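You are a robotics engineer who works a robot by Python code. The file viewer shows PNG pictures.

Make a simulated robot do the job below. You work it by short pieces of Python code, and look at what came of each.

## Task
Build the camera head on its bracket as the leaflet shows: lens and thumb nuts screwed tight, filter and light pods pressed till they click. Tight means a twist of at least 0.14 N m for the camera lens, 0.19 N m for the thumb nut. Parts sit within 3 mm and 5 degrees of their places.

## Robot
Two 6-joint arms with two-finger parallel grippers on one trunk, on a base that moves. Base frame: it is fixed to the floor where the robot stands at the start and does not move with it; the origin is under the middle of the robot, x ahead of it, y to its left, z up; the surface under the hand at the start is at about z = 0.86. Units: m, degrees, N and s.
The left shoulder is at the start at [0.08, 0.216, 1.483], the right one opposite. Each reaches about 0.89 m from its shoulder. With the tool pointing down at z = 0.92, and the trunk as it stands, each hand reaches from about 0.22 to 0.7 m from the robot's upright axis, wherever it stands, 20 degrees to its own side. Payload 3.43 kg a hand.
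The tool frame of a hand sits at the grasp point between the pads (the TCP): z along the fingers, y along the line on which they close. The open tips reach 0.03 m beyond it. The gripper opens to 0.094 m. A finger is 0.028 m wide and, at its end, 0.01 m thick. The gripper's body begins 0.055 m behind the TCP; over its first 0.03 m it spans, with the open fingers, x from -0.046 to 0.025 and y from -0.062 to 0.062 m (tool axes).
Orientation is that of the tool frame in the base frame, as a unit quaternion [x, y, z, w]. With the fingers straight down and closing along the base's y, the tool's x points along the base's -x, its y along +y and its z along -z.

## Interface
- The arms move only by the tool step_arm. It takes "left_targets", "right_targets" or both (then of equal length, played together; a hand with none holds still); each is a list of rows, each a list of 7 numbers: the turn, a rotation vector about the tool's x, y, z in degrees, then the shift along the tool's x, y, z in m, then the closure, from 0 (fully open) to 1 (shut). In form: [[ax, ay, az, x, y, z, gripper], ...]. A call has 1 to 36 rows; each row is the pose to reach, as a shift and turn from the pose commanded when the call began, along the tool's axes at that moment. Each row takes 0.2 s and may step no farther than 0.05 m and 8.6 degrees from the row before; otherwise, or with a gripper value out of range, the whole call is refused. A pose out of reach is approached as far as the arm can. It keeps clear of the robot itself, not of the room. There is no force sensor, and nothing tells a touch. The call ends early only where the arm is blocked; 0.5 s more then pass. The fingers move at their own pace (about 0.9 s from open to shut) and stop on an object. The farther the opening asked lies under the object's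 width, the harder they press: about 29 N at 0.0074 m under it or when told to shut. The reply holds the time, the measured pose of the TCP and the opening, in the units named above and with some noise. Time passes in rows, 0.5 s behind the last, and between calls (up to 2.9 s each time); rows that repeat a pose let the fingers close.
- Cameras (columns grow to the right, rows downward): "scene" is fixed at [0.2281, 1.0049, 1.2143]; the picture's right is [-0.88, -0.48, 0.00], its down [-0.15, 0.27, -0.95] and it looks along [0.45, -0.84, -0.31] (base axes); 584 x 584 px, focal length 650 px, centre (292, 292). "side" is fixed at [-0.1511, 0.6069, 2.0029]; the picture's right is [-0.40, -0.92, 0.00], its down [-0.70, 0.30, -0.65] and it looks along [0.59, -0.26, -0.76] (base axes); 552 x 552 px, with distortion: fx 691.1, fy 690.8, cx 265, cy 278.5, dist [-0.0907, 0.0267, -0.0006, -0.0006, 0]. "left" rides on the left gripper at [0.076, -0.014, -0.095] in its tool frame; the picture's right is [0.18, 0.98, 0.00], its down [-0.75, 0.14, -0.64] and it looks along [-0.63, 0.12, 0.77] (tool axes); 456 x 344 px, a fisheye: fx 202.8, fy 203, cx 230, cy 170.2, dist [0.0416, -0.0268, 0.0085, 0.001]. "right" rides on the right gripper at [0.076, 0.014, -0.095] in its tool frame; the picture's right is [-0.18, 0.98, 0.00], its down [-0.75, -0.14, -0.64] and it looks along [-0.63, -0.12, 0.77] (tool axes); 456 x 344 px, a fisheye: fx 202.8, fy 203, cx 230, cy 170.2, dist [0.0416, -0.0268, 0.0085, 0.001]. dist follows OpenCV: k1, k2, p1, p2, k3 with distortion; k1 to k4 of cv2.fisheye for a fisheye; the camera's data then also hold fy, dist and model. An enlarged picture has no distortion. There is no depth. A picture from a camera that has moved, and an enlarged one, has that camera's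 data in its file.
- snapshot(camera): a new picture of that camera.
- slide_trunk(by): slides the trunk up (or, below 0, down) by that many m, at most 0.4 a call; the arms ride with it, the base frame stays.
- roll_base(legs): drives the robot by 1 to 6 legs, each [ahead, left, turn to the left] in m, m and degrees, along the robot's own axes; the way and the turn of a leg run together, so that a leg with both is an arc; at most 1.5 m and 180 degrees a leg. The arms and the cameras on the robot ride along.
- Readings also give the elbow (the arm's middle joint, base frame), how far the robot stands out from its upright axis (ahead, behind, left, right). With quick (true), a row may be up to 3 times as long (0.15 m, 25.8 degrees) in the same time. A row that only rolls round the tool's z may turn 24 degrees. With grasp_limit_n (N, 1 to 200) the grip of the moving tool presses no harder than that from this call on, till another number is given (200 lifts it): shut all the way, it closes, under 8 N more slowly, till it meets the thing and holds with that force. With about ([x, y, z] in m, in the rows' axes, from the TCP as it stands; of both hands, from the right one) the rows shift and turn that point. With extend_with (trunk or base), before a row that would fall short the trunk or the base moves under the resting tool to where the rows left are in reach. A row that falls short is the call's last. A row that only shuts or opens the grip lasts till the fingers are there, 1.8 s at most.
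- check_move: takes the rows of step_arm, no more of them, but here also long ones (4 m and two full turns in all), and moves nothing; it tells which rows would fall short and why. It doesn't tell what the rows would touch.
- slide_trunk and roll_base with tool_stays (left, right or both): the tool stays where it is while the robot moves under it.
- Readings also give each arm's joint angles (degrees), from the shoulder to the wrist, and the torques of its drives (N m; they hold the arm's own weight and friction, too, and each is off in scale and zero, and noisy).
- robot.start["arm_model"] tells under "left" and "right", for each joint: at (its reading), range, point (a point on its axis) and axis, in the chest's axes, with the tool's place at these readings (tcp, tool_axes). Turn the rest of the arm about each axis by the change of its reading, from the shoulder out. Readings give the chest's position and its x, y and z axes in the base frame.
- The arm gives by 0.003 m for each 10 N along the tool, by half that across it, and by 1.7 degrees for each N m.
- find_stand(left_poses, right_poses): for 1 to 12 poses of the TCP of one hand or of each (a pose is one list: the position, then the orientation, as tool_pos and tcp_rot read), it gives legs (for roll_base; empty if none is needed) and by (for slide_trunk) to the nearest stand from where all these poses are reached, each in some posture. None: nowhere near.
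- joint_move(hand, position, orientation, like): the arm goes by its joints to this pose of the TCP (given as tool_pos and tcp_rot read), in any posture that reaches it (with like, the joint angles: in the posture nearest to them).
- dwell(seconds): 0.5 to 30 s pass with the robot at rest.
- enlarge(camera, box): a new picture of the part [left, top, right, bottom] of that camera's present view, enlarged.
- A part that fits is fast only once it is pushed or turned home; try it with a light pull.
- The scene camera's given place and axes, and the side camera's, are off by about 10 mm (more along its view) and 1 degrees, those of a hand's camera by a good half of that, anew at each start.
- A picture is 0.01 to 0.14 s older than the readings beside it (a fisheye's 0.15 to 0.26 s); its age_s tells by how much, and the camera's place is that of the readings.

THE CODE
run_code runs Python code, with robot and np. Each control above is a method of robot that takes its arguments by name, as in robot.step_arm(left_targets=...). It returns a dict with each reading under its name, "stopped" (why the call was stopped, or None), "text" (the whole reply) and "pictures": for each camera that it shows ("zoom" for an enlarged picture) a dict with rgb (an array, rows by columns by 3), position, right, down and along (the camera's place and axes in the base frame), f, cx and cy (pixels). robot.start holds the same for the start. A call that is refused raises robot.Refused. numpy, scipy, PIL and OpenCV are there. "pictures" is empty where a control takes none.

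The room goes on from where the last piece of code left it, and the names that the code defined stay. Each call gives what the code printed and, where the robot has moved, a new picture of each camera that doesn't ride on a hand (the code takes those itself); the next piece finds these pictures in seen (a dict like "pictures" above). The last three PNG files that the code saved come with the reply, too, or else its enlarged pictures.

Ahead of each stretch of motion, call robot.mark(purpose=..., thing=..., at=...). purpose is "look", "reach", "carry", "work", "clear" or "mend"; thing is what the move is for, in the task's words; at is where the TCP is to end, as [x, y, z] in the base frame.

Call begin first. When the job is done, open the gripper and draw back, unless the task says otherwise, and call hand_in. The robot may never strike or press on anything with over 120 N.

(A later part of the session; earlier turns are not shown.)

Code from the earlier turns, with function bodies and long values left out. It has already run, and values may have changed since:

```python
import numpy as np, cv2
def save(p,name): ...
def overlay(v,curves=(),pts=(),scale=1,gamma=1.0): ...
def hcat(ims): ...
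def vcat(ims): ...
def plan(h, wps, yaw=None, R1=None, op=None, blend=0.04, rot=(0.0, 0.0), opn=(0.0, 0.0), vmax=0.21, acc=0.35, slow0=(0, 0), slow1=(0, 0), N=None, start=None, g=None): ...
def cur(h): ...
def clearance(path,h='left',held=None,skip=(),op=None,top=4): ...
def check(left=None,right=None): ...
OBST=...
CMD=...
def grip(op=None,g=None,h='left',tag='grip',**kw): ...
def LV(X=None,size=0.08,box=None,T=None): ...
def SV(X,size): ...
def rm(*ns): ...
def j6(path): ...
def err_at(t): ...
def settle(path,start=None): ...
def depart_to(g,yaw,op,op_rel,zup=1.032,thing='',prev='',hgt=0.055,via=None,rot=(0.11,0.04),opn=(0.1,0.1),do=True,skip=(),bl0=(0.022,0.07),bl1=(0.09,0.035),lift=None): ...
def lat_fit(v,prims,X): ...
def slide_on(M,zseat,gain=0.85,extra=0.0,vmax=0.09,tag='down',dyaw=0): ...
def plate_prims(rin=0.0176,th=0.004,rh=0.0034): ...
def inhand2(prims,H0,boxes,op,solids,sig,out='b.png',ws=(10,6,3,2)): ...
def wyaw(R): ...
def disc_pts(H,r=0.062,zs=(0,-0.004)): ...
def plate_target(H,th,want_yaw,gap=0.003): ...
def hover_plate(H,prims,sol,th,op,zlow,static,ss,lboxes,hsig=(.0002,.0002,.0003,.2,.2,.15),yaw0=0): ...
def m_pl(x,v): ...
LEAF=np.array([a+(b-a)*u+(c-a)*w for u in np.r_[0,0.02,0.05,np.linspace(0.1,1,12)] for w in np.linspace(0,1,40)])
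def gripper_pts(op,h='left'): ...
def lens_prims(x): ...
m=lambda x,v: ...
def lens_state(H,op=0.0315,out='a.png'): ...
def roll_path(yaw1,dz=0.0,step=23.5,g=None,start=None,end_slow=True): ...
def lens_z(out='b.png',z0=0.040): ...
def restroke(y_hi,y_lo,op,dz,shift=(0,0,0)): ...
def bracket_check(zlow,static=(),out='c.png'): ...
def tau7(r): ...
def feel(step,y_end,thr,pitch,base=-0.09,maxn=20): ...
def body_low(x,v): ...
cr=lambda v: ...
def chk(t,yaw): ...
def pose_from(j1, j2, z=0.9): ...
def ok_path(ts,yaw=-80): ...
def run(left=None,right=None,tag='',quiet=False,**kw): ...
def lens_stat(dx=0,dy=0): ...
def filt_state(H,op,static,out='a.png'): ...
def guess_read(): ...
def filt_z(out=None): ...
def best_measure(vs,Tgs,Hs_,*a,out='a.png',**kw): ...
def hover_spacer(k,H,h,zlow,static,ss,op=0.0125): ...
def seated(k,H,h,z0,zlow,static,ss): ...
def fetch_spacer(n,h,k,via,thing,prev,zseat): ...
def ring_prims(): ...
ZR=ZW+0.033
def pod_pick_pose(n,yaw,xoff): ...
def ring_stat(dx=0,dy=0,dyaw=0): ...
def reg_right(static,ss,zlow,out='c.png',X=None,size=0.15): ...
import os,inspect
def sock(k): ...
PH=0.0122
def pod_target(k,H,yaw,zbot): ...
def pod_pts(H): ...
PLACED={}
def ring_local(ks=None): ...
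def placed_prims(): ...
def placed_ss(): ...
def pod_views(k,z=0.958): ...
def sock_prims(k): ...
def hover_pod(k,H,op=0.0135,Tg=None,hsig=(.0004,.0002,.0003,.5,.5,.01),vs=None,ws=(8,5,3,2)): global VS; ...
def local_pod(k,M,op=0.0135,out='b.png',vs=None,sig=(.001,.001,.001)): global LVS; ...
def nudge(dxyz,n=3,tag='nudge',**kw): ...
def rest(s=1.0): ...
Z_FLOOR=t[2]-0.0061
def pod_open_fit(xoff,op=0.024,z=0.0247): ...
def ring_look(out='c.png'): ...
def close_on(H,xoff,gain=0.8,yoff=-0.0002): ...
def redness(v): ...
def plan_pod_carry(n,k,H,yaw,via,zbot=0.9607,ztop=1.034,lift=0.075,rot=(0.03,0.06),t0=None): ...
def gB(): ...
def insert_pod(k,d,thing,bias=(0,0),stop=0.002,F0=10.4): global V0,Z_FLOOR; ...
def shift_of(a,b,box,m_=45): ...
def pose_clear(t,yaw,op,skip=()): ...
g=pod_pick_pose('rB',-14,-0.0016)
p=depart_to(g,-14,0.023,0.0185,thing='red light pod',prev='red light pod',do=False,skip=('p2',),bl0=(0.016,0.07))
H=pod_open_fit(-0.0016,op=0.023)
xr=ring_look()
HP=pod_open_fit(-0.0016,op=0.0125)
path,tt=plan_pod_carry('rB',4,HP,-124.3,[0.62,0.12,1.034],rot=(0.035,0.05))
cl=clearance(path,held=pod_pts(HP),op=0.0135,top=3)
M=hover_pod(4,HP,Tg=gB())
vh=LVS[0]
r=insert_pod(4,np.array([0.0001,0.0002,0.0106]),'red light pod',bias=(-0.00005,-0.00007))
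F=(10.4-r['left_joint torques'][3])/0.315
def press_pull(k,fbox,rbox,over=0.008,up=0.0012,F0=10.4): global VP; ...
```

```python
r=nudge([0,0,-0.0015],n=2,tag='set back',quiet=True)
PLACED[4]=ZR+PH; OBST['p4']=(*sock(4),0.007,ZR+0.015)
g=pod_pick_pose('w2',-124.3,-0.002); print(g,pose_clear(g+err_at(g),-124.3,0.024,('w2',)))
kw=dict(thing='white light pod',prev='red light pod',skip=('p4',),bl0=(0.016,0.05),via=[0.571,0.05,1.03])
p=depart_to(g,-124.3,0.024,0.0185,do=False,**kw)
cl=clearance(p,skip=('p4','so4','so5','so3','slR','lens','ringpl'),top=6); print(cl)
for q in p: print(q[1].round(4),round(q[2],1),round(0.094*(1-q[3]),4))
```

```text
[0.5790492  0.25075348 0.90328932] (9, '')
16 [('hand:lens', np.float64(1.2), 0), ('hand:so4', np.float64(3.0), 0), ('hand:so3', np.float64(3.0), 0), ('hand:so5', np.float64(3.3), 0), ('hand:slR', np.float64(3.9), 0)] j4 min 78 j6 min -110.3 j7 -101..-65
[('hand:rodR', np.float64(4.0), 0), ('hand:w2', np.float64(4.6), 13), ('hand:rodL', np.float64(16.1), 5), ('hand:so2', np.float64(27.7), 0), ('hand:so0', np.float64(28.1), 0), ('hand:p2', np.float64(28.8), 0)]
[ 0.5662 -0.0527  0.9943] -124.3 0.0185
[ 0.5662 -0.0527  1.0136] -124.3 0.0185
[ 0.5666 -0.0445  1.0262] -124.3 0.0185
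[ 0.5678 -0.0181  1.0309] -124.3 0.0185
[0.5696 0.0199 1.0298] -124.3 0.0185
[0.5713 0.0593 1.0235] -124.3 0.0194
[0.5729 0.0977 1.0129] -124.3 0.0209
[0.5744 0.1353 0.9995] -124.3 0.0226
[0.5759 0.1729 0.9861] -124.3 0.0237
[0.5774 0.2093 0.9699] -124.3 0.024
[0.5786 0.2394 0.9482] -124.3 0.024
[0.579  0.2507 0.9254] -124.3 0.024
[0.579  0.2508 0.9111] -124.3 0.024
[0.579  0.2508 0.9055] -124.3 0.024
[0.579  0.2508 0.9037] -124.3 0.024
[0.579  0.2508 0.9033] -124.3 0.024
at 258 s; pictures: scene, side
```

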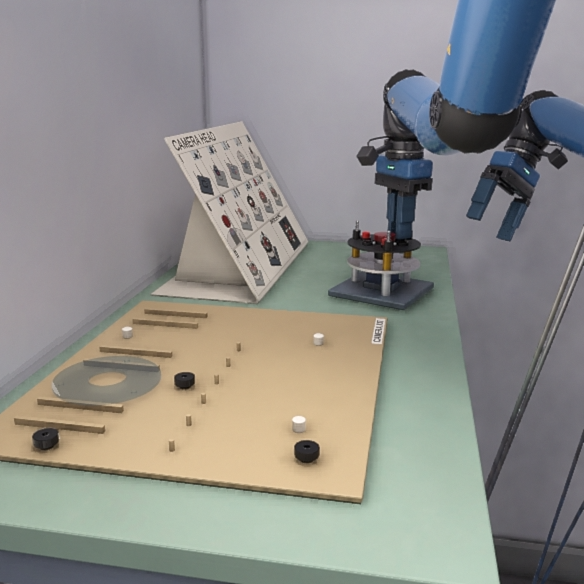

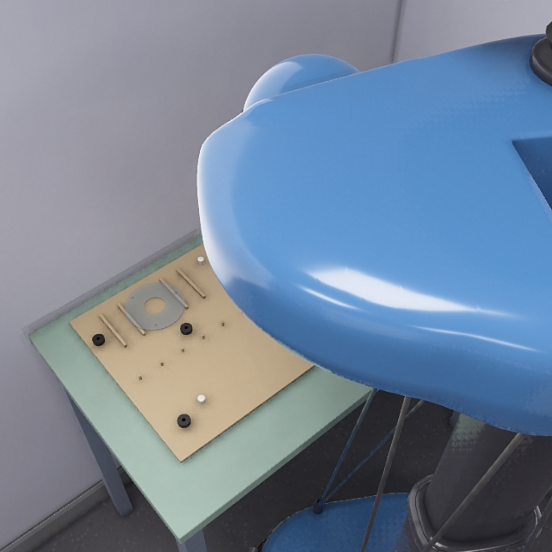

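```python
depart_to(g,-124.3,0.024,0.0185,**kw); rest(0.5)
H=pod_open_fit(-0.002); xr=ring_look()
```

```text
16 [('hand:lens', np.float64(1.2), 0), ('hand:so4', np.float64(3.0), 0), ('hand:so3', np.float64(3.0), 0), ('hand:so5', np.float64(3.3), 0), ('hand:slR', np.float64(3.9), 0)] j4 min 78 j6 min -110.3 j7 -101..-65
[to white light pod] left t=262.3 n=16 cmd [0.579  0.2508 0.9033] -124.3 read-cmd mm [-0.4  0.2  1.2] deg [-0.05  0.1  -0.16] open 0.0237 q [-8.3, -10.2, 0.0, 101.2, 0.1, -91.2, -101.5] tau [-1.0, 4.49, -0.4, 10.5, -0.11, 0.12, -0.04] trunk [-0.836, 0.004]
rest: read-cmd [-0.4  0.1  1.4] tau [-0.66, 4.89, -0.35, 10.36, -0.07, 0.07, -0.08] open 0.0237
in hand [-3.09  0.1  24.48] [-0.01  0.04  0.  ] 1.0 0.24 [44]
ring [0.32 0.4  0.07 0.06] 0.85 [472, 462]
at 263 s; pictures: scene, side, b.png, c.png
```

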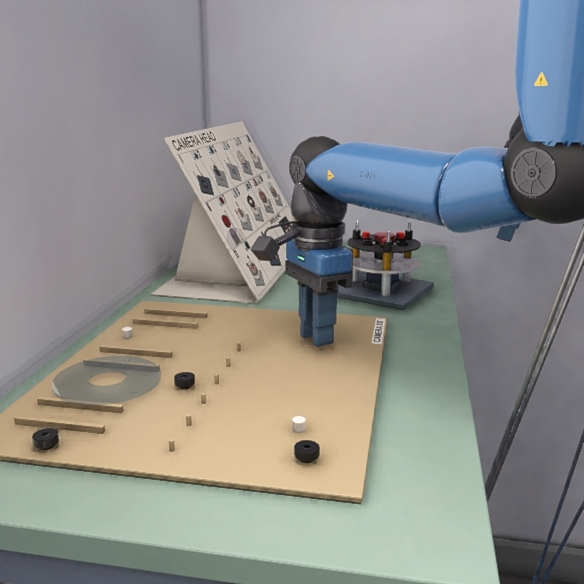

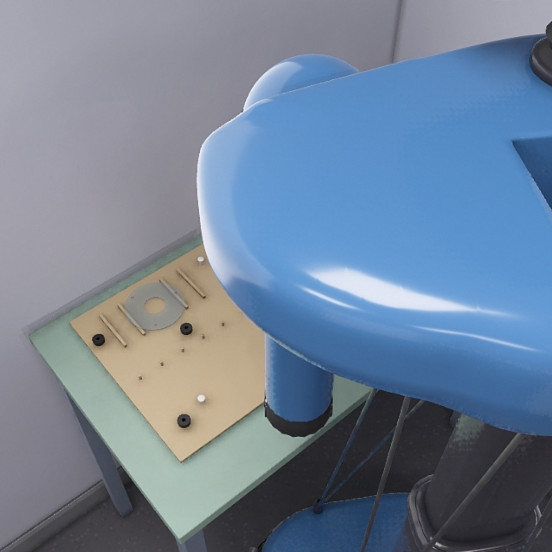

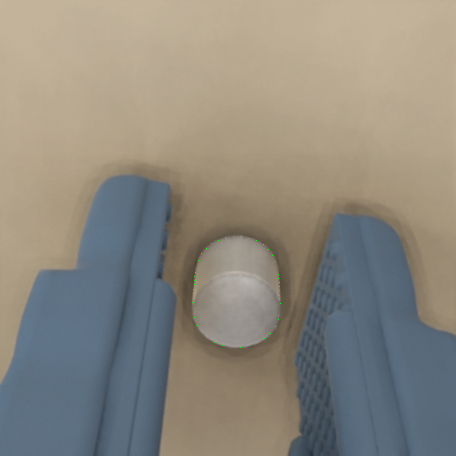

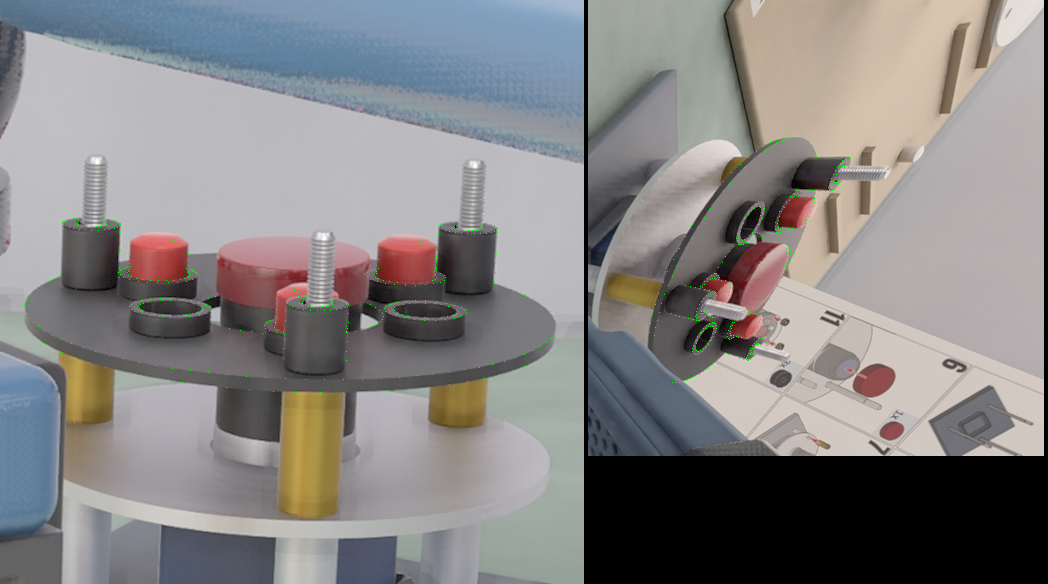

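```python
RO=np.array(xr[:2])+[0.0001,-0.0002]; EB=np.array([0.00055,-0.0011,0.0008])
grip(g=1.0)
HP=pod_open_fit(-0.003,op=0.0125)
def plan_pod_carry(n,k,H,yaw,via=None,zbot=0.9607,ztop=1.034,lift=0.075,rot=(0.03,0.06)):
    tt=pod_target(k,H,yaw,zbot); tc=tt-EB; t0=CMD['left']['t']; rm(n)
    w=[t0+[0,0,lift]]+([via] if via is not None else [])+[[tc[0],tc[1],ztop],tc]
    bl=[(0.055,0.08)]+([(0.08,0.08)] if via is not None else [])+[(0.03,0.014)]
    path=settle(plan('left',w,yaw=yaw,rot=rot,blend=bl,slow0=(0.006,0.04),slow1=(0.022,0.04)))
    cl=clearance(path,held=pod_pts(H),op=0.0135,top=6); print(len(path),tc.round(4),cl,check(path),j6(path)); return path,tt,cl
path,tt,cl=plan_pod_carry('w2',1,HP,-124.3,ztop=1.026,lift=0.085); assert cl[0][1]>2.5
robot.mark(purpose='carry',thing='white light pod',at=(tt-[0,0,0.0105]).tolist())
run(path,tag='carry w2'); rest(0.6)
M=hover_pod(1,HP,Tg=gB()); d=local_pod(1,M)
```

```text
[grip] left t=263.6 n=1 cmd [0.579  0.2508 0.9033] -124.3 read-cmd mm [-0.8 -0.3  0.9] deg [-0.11  0.2  -0.16] open 0.0126 q [-8.4, -10.2, 0.0, 101.2, 0.1, -91.1, -101.4] tau [-0.87, 5.09, -0.51, 10.24, -0.14, 0.07, -0.04] trunk [-0.836, 0.004]
in hand [-2.86 -0.12 24.62] [0.03 0.03 0.  ] 0.79 0.48 [28]
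16 [0.6052 0.0043 0.9967] [('held:so1', np.float64(4.7), 15), ('hand:p2', np.float64(6.6), 15), ('hand:lens', np.float64(7.1), 15), ('hand:p0', np.float64(8.2), 15), ('held:ringpl', np.float64(9.7), 15), ('held:lens', np.float64(10.0), 14)] every row is in reach j4 min 84 j6 min -108.7 j7 -101..-73
[carry w2] left t=267.1 n=16 cmd [0.6052 0.0043 0.9967] -124.3 read-cmd mm [-0.7 -2.1  0.6] deg [-0.1  -0.05 -0.01] open 0.0126 q [-36.3, 18.0, 0.0, 84.4, 0.0, -102.4, -73.4] tau [-0.8, 13.64, -0.4, 10.26, -0.13, 0.1, -0.06] trunk [-0.836, 0.004]
rest: read-cmd [-0.7 -2.2  0.7] tau [-0.8, 13.39, -0.44, 10.25, -0.11, 0.09, -0.07] open 0.0126
fit 0.83 0.39 [399, 473, 150, 308] | tool-cmd mm [ 0.75 -1.84  1.42] deg [ 0.04 -0.09 -0.19] sd [0.13 0.16 0.16] | right [-0.34  0.24  0.03] | bracket [ 0.49 -0.05] 0.09
   held in tool [-2.49 -0.27 24.45] d [ 0.03  0.03 -0.  ] | world [604.34   0.62 973.69] tilt [ 0.12 -0.08] yaw -0.19
   pod foot - socket floor (mm) [ 0.3  -0.09 11.29]
local: foot-floor [ 0.19  0.   10.81] sd [0.06 0.07 0.04] shifts [-0.05 -0.04  0.55 -0.84  0.16 -0.02] 0.74 0.49 [149, 66, 89]
at 268 s; pictures: scene, side, a.png, b.png
```

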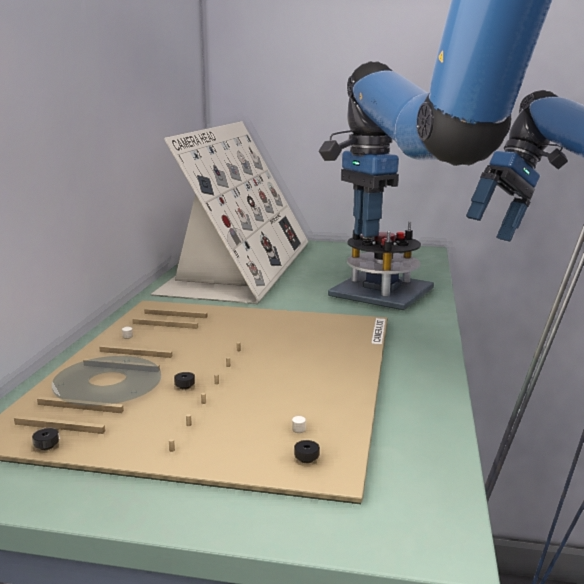

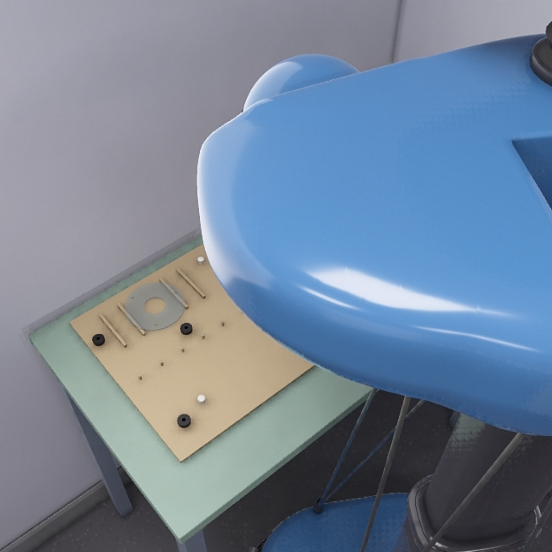

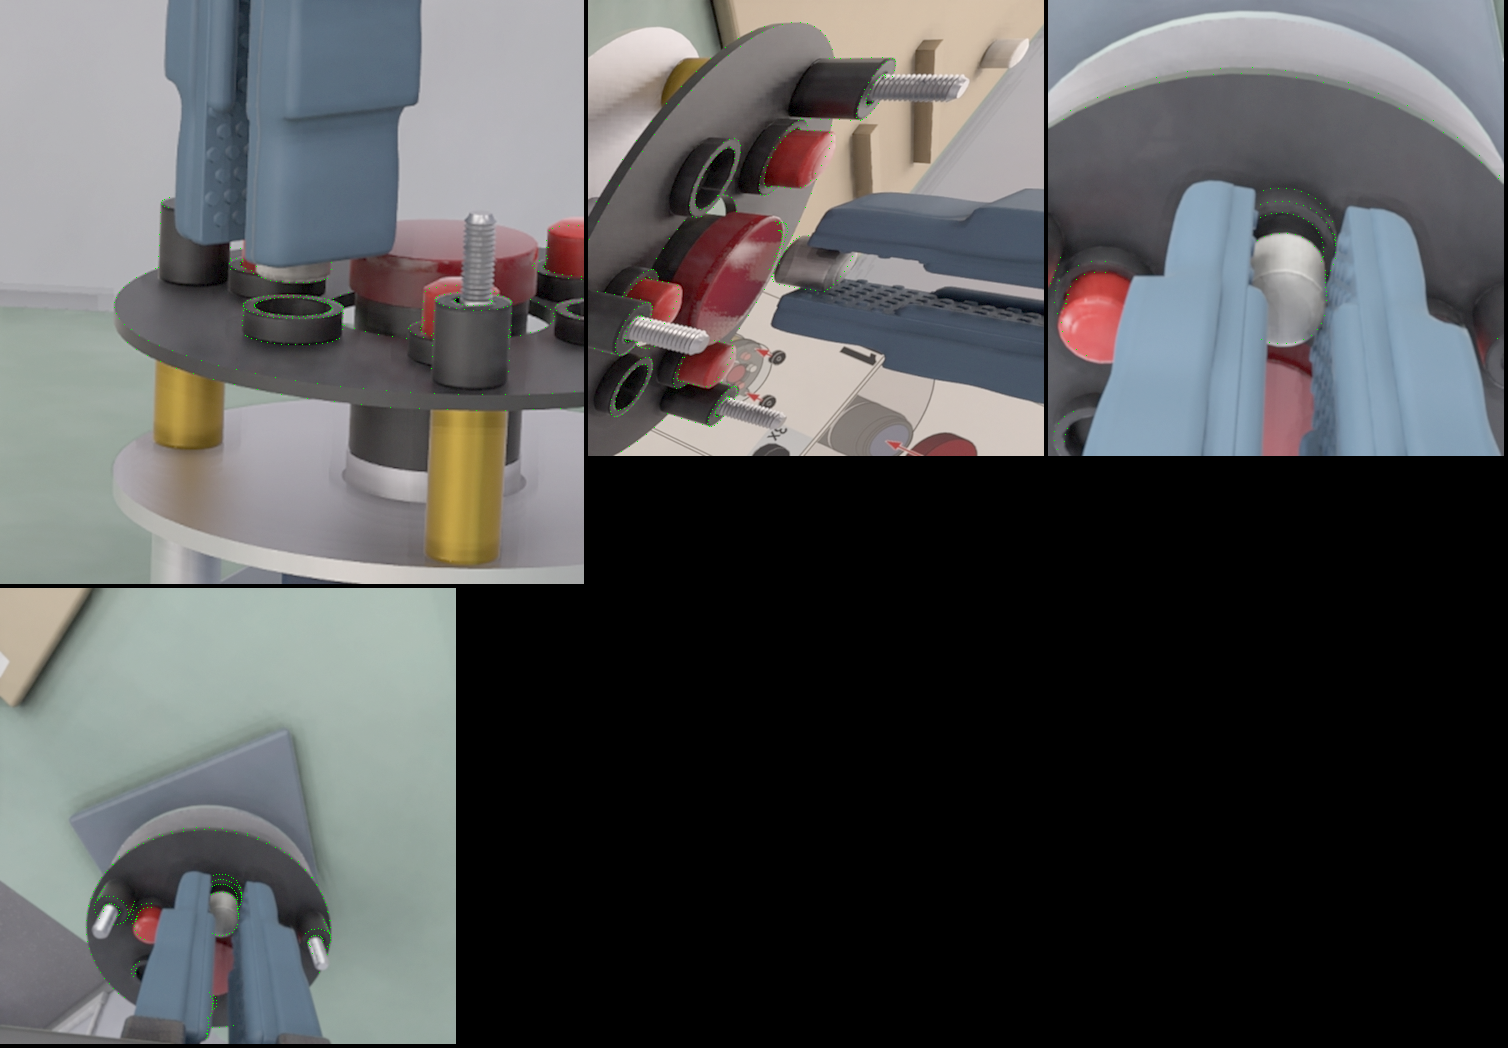

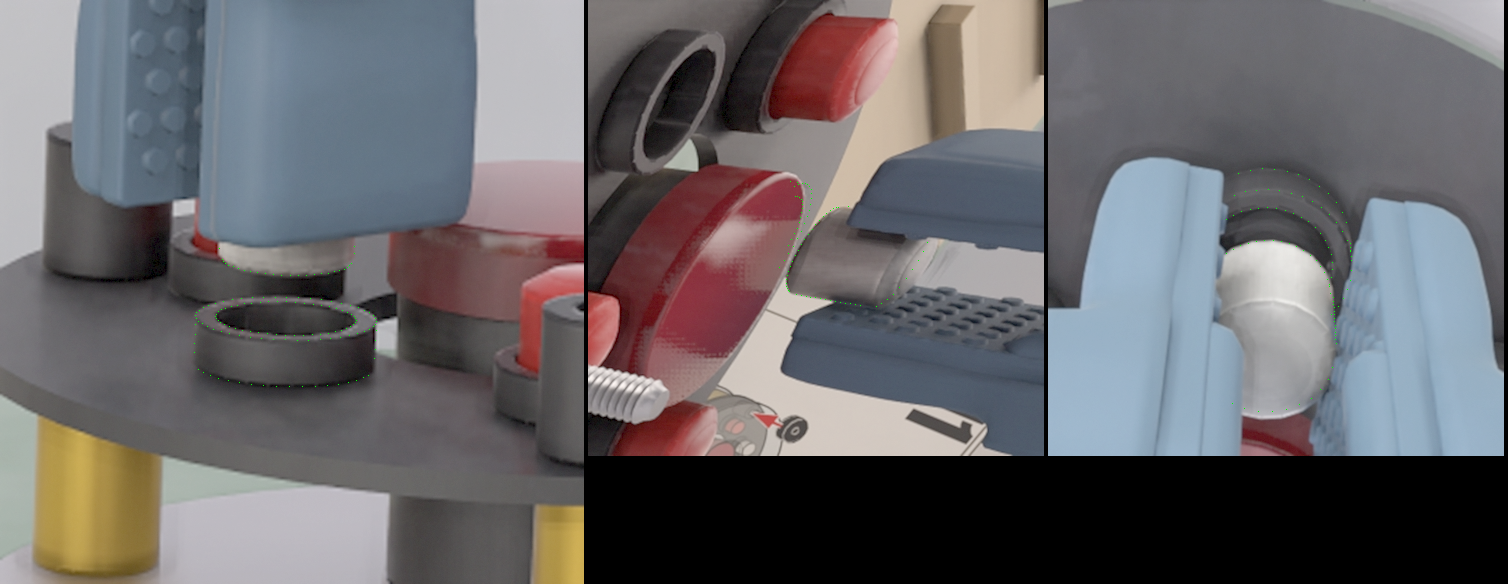

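```python
r=insert_pod(1,np.array([0.0002,-0.00003,0.0109]),'white light pod')
F=(10.4-r['left_joint torques'][3])/0.315
os.replace('b.png','c.png')
if abs(F)<2.5: press_pull(1,(60,20,500,130),(170,400,420,500),up=0.0013)
```

```text
[insert] left t=269.6 n=9 cmd [0.605  0.0044 0.9878] -124.3 read-cmd mm [-0.4 -2.4  0.8] deg [-0.1  -0.05 -0.01] open 0.0126 q [-36.3, 17.8, 0.0, 83.0, 0.0, -100.8, -73.4] tau [-0.56, 12.82, -0.41, 10.27, -0.13, 0.15, -0.06] trunk [-0.836, 0.004]
F 0.4
press F 25.5 [-1.2, 6.71, -0.51, 2.37, 0.13, 0.79, -0.06] finger (array([ 4.5, 17.1]), 0.98) ring (array([-1.6,  0.1]), 1.0) 0.0126
pull F 1.3 [0.88, 13.23, -0.52, 10.0, -0.76, -0.43, -0.09] finger (array([-1.4, -4.3]), 0.99) ring (array([ 0.2, -5.8]), 0.99)
at 272 s; pictures: scene, side, c.png, b.png
```

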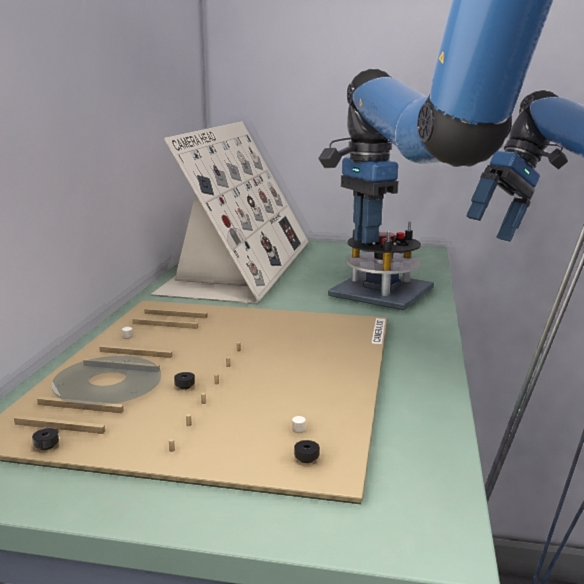

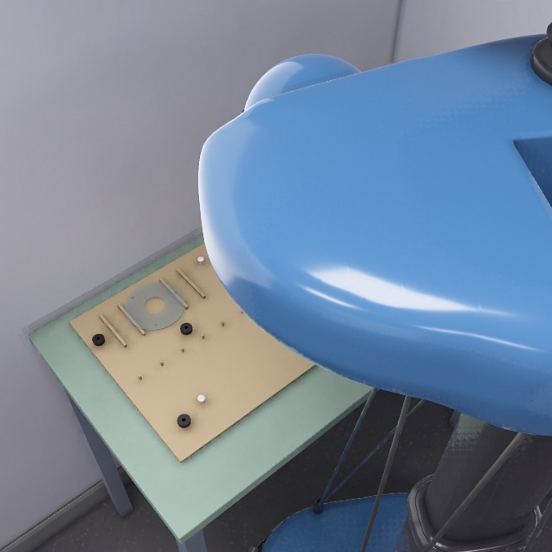

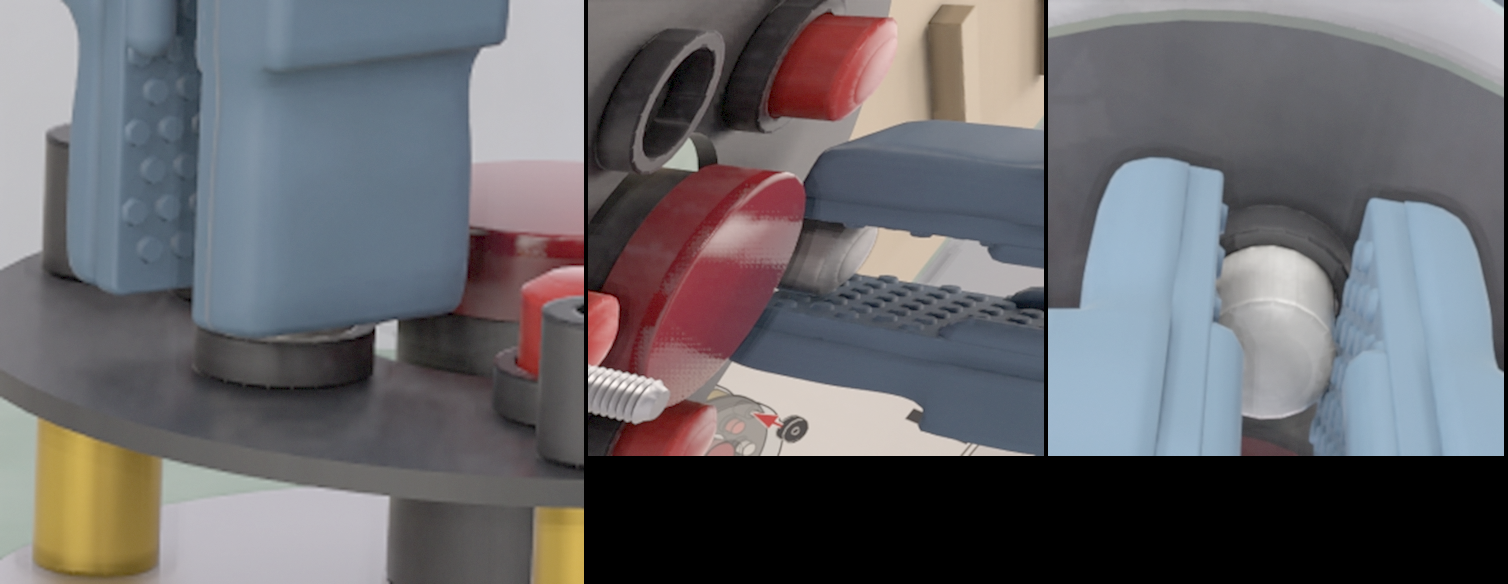

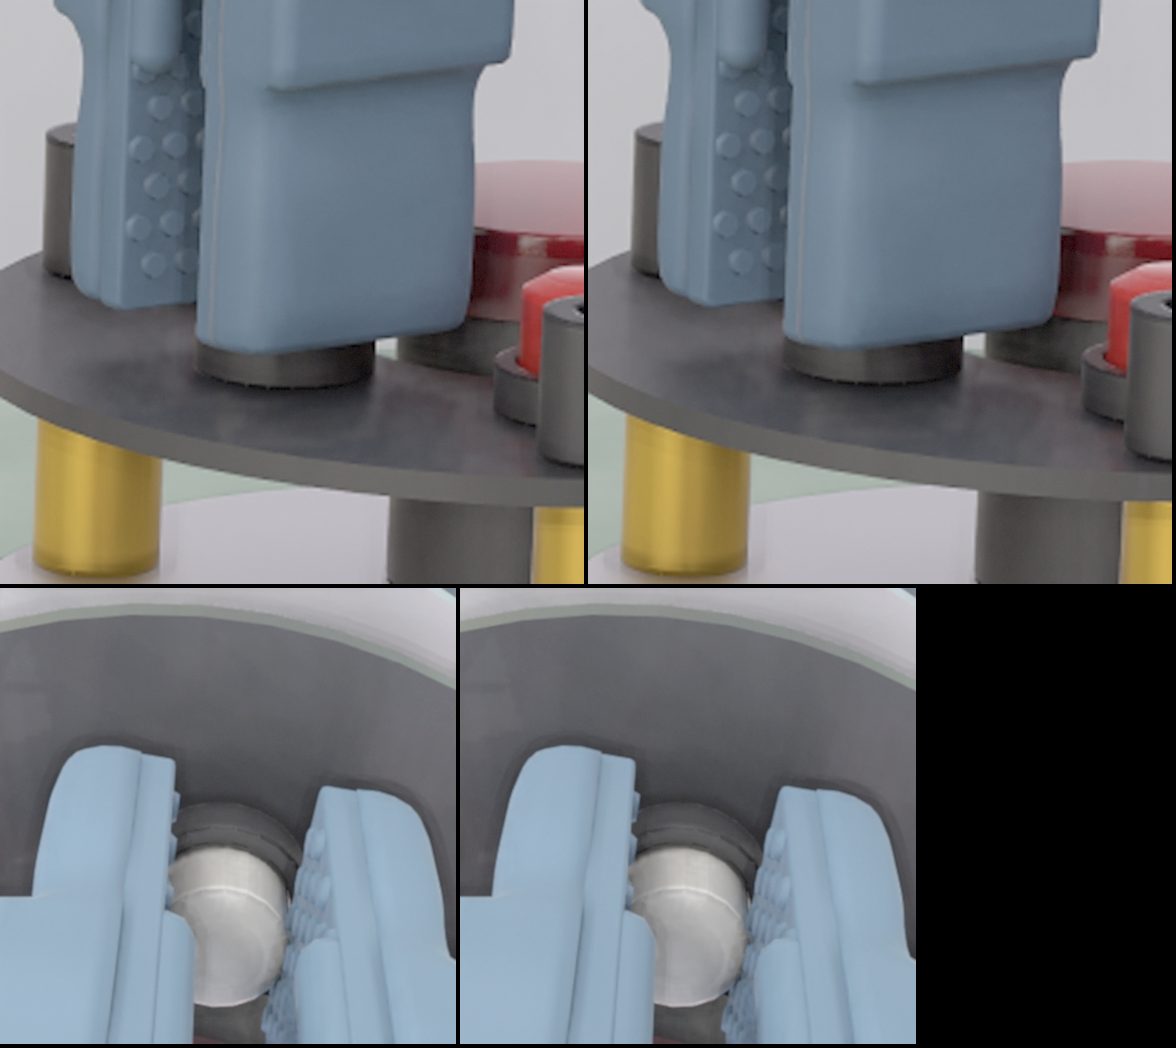

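```python
X=np.r_[sock(1),0.958]
r=nudge([-0.0004,-0.0002,0.001],n=2,tag='pull'); v=SV(X,0.05); l1=LV(box=[195,95,260,160])
print('finger',shift_of(VP,v,(60,20,500,130)),'ring',shift_of(VP,v,(170,400,420,500)))
save(hcat([overlay(u,gamma=0.55) for u in(v,l1)]),'b.png')
for yaw in range(-150,30,15):
    g=pod_pick_pose('w1',yaw,0.0025); print(yaw,pose_clear(g+err_at(g),yaw,0.024,('w1',)))
```

```text
[pull] left t=272.4 n=2 cmd [0.6046 0.0042 0.9881] -124.3 read-cmd mm [ 1.1 -2.2 -0.7] deg [ 0.05 -0.1  -0.16] open 0.0126 q [-36.3, 17.8, 0.0, 82.9, 0.0, -100.7, -73.4] tau [0.05, 13.95, -0.5, 10.22, -0.42, -0.07, -0.07] trunk [-0.836, 0.004]
finger (array([-0.6, -8.4]), 0.99) ring (array([  1.3, -11. ]), 0.99)
-150 (9, '')
-135 (9, '')
-120 (9, '')
-105 (9, '')
-90 (9, '')
-75 (9, '')
-60 (9, '')
-45 (9, '')
-30 (9, '')
-15 (9, '')
0 (9, '')
15 (9, '')
at 272 s; pictures: scene, side, b.png
```

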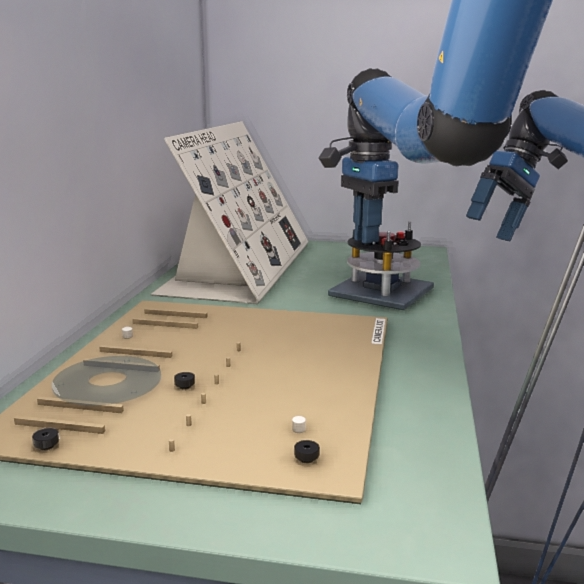

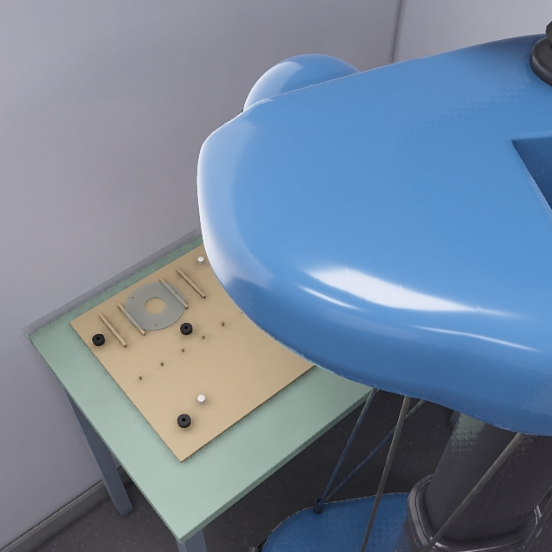

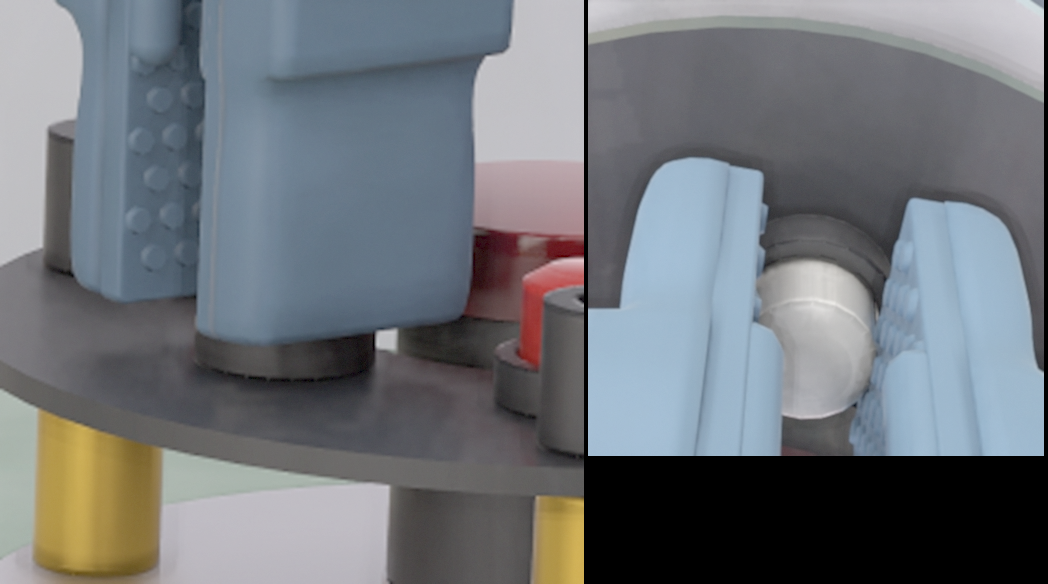

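```python
r=nudge([0,0,-0.0016],n=2,tag='set back',quiet=True)
PLACED[1]=ZR+PH; OBST['p1']=(*sock(1),0.007,ZR+0.015)
g=pod_pick_pose('w1',-64.3,0.0025)
kw=dict(thing='white light pod',prev='white light pod',skip=('p1',),bl0=(0.02,0.06),via=[0.675,0.2,1.0],zup=1.02,rot=(0.07,0.04))
p=depart_to(g,-64.3,0.024,0.0185,do=False,**kw)
cl=clearance(p,skip=('p1','so1','so0','so2','lens','ringpl'),top=12); print(cl); 
print(min(np.linalg.norm((gripper_pts(0.024)@q[0].T+q[1])[:,None]-LEAF[None],axis=2).min() for q in p),check(p))
for q in p: print(q[1].round(4),round(q[2],1),round(0.094*(1-q[3]),4))
```

```text
18 [('hand:so1', np.float64(3.5), 0), ('hand:p2', np.float64(3.7), 0), ('hand:so2', np.float64(3.9), 0), ('hand:w1', np.float64(4.7), 15), ('hand:so0', np.float64(5.0), 0)] j4 min 49 j6 min -107.1 j7 -82..-61
[('hand:p2', np.float64(3.7), 0), ('hand:w1', np.float64(4.7), 15), ('hand:p0', np.float64(6.0), 0), ('hand:rodL', np.float64(17.4), 0), ('hand:slL', np.float64(17.7), 0), ('hand:rodF', np.float64(19.5), 0), ('hand:slF', np.float64(19.9), 0), ('hand:bar4_6', np.float64(28.5), 16), ('hand:bar4_7', np.float64(28.6), 16), ('hand:bar4_5', np.float64(29.1), 16), ('hand:bar4_8', np.float64(29.3), 16), ('hand:bar4_4', np.float64(29.7), 16)]
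0.08378371893777299 every row is in reach
[0.6046 0.0042 0.9952] -124.3 0.0185
[0.6066 0.0098 1.0101] -124.3 0.0185
[0.6152 0.0338 1.0155] -124.3 0.0185
[0.6283 0.0702 1.0133] -123.8 0.0185
[0.6422 0.1089 1.0093] -119.9 0.0187
[0.6556 0.1459 1.0055] -112.6 0.0194
[0.6705 0.1792 1.0013] -104.7 0.0203
[0.6899 0.2099 0.996 ] -96.8 0.0213
[0.7133 0.2373 0.9895] -89.0 0.0224
[0.739  0.2626 0.9824] -81.1 0.0233
[0.7649 0.2879 0.9753] -73.3 0.0238
[0.7933 0.3156 0.9651] -66.9 0.024
[0.8173 0.3391 0.9483] -64.4 0.024
[0.8272 0.3487 0.9267] -64.3 0.024
[0.8274 0.3489 0.9114] -64.3 0.024
[0.8274 0.3489 0.9055] -64.3 0.024
[0.8274 0.3489 0.9036] -64.3 0.024
[0.8274 0.3489 0.9032] -64.3 0.024
at 273 s; pictures: scene, side
```

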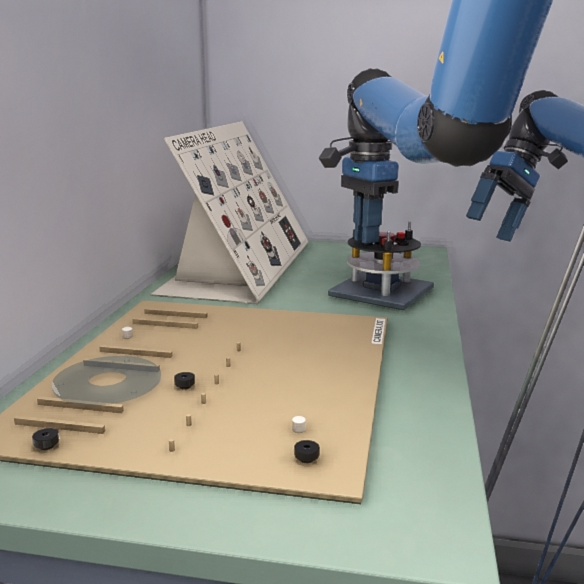

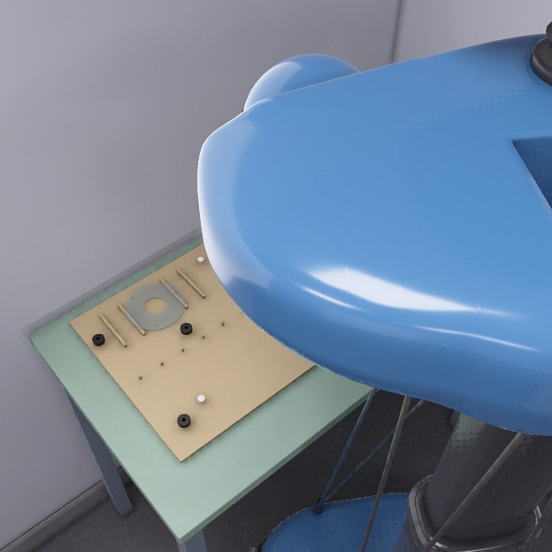

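```python
depart_to(g,-64.3,0.024,0.0185,**kw); rest(0.5)
H=pod_open_fit(0.0025); xr=ring_look()
```

```text
18 [('hand:so1', np.float64(3.5), 0), ('hand:p2', np.float64(3.7), 0), ('hand:so2', np.float64(3.9), 0), ('hand:w1', np.float64(4.7), 15), ('hand:so0', np.float64(5.0), 0)] j4 min 49 j6 min -107.1 j7 -82..-61
[to white light pod] left t=277.7 n=18 cmd [0.8274 0.3489 0.9032] -64.3 read-cmd mm [-0.5 -0.2  0.7] deg [ 0.19 -0.12 -0.22] open 0.0237 q [12.8, 29.2, 0.0, 49.9, -0.1, -78.9, -62.6] tau [-0.55, 16.2, -0.57, 9.5, -0.09, 0.16, -0.09] trunk [-0.836, 0.004]
rest: read-cmd [-0.5 -0.2  1. ] tau [-0.83, 15.32, -0.57, 9.85, -0.11, 0.07, -0.09] open 0.0237
in hand [ 2.05 -0.3  24.49] [ 0.02  0.05 -0.  ] 1.0 0.3 [44]
ring [0.02 0.88 0.03 0.04] 0.81 [439, 463]
at 278 s; pictures: scene, side, b.png, c.png
```

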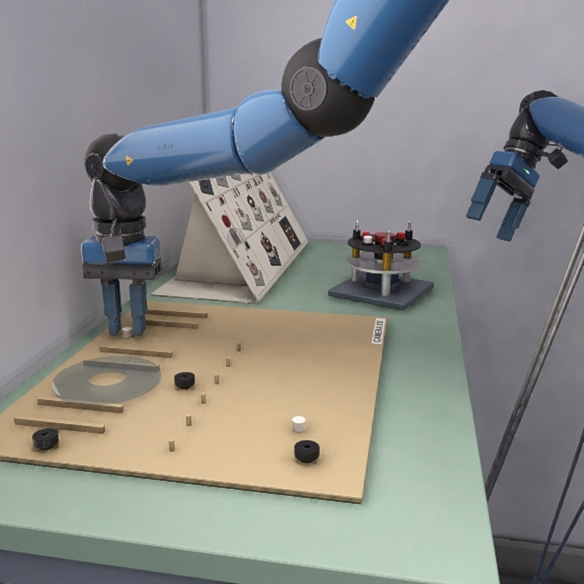

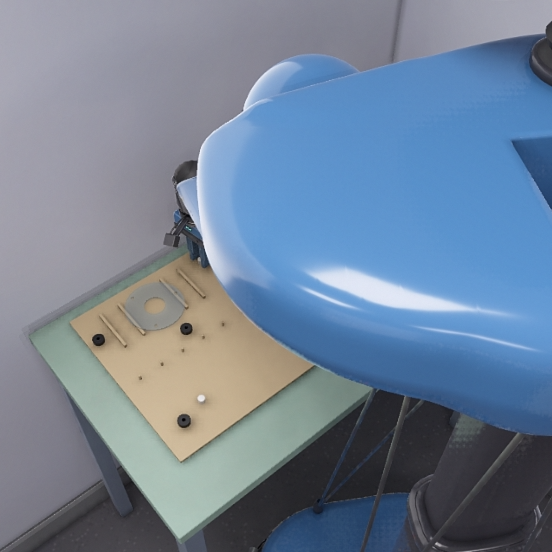

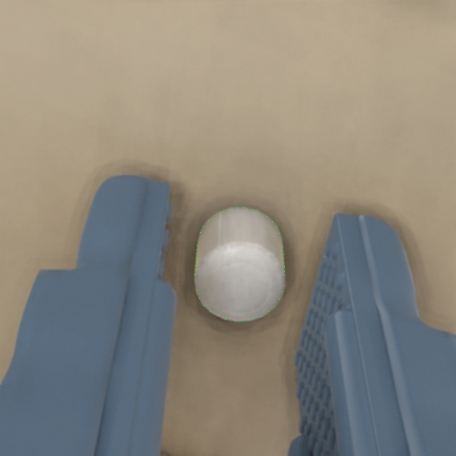

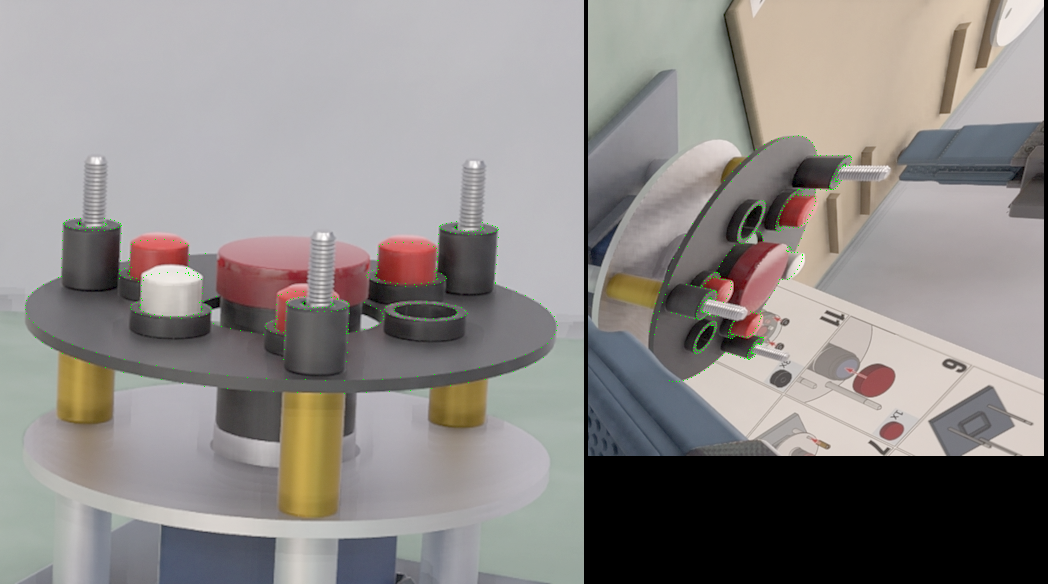

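```python
RO=np.array(xr[:2])+[0.0002,-0.0003]; EB=np.array([0.0007,-0.0013,0.0009])
grip(g=1.0)
HP=pod_open_fit(0.002,op=0.0125)
path,tt,cl=plan_pod_carry('w1',5,HP,-64.3,via=[0.66,0.18,1.03],ztop=1.034,lift=0.07)
dl=min(np.linalg.norm((gripper_pts(0.024)@q[0].T+q[1])[:,None]-LEAF[None],axis=2).min() for q in path); print(dl)
assert cl[0][1]>2.5 and dl>0.05
robot.mark(purpose='carry',thing='white light pod',at=(tt-[0,0,0.0105]).tolist())
run(path,tag='carry w1'); rest(0.6)
M=hover_pod(5,HP,Tg=gB()); d=local_pod(5,M)
```

```text
[grip] left t=278.9 n=1 cmd [0.8274 0.3489 0.9032] -64.3 read-cmd mm [-0.3 -0.2  0.6] deg [ 0.19 -0.12 -0.22] open 0.0126 q [12.8, 29.3, 0.0, 49.7, -0.1, -78.8, -62.6] tau [-0.66, 15.95, -0.48, 9.9, -0.08, 0.05, -0.04] trunk [-0.836, 0.004]
in hand [ 1.79 -0.2  24.6 ] [-0.02  0.04  0.  ] 0.83 0.37 [29]
21 [ 0.5997 -0.0576  0.9966] [('hand:lens', np.float64(3.7), 20), ('held:so5', np.float64(4.6), 20), ('hand:p0', np.float64(6.0), 20), ('hand:p4', np.float64(6.4), 20), ('held:lens', np.float64(7.1), 18), ('held:ringpl', np.float64(9.6), 20)] every row is in reach j4 min 51 j6 min -111.1 j7 -63..-8
0.09594153449412879
[carry w1] left t=283.2 n=21 cmd [ 0.5997 -0.0576  0.9966] -64.3 read-cmd mm [ 0.9 -0.4  2.1] deg [ 0.19 -0.12 -0.22] open 0.0126 q [-41.1, 26.0, 0.0, 72.1, -0.2, -98.1, -8.7] tau [-1.05, 15.01, -0.53, 10.71, -0.12, 0.07, -0.04] trunk [-0.836, 0.004]
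rest: read-cmd [ 0.7 -0.4  2.2] tau [-0.54, 15.05, -0.52, 10.2, -0.07, 0.03, -0.06] open 0.0126
fit 0.8 0.43 [413, 378, 186, 546] | tool-cmd mm [ 1.62 -0.7   1.25] deg [ 0.16 -0.13 -0.05] sd [0.11 0.13 0.09] | right [-0.31  0.3  -0.01] | bracket [0.15 0.6 ] 0.06
   held in tool [ 2.11 -0.27 24.09] d [ 0.09  0.17 -0.  ] | world [600.19 -56.48 973.77] tilt [0.31 0.03] yaw -0.05
   pod foot - socket floor (mm) [ 0.81  0.94 11.37]
local: foot-floor [ 0.65  1.01 10.72] sd [0.09 0.06 0.07] shifts [-0.26 -1.04  0.26 -0.59  0.08  0.02] 0.75 0.46 [41, 139, 86]
at 284 s; pictures: scene, side, a.png, b.png
```

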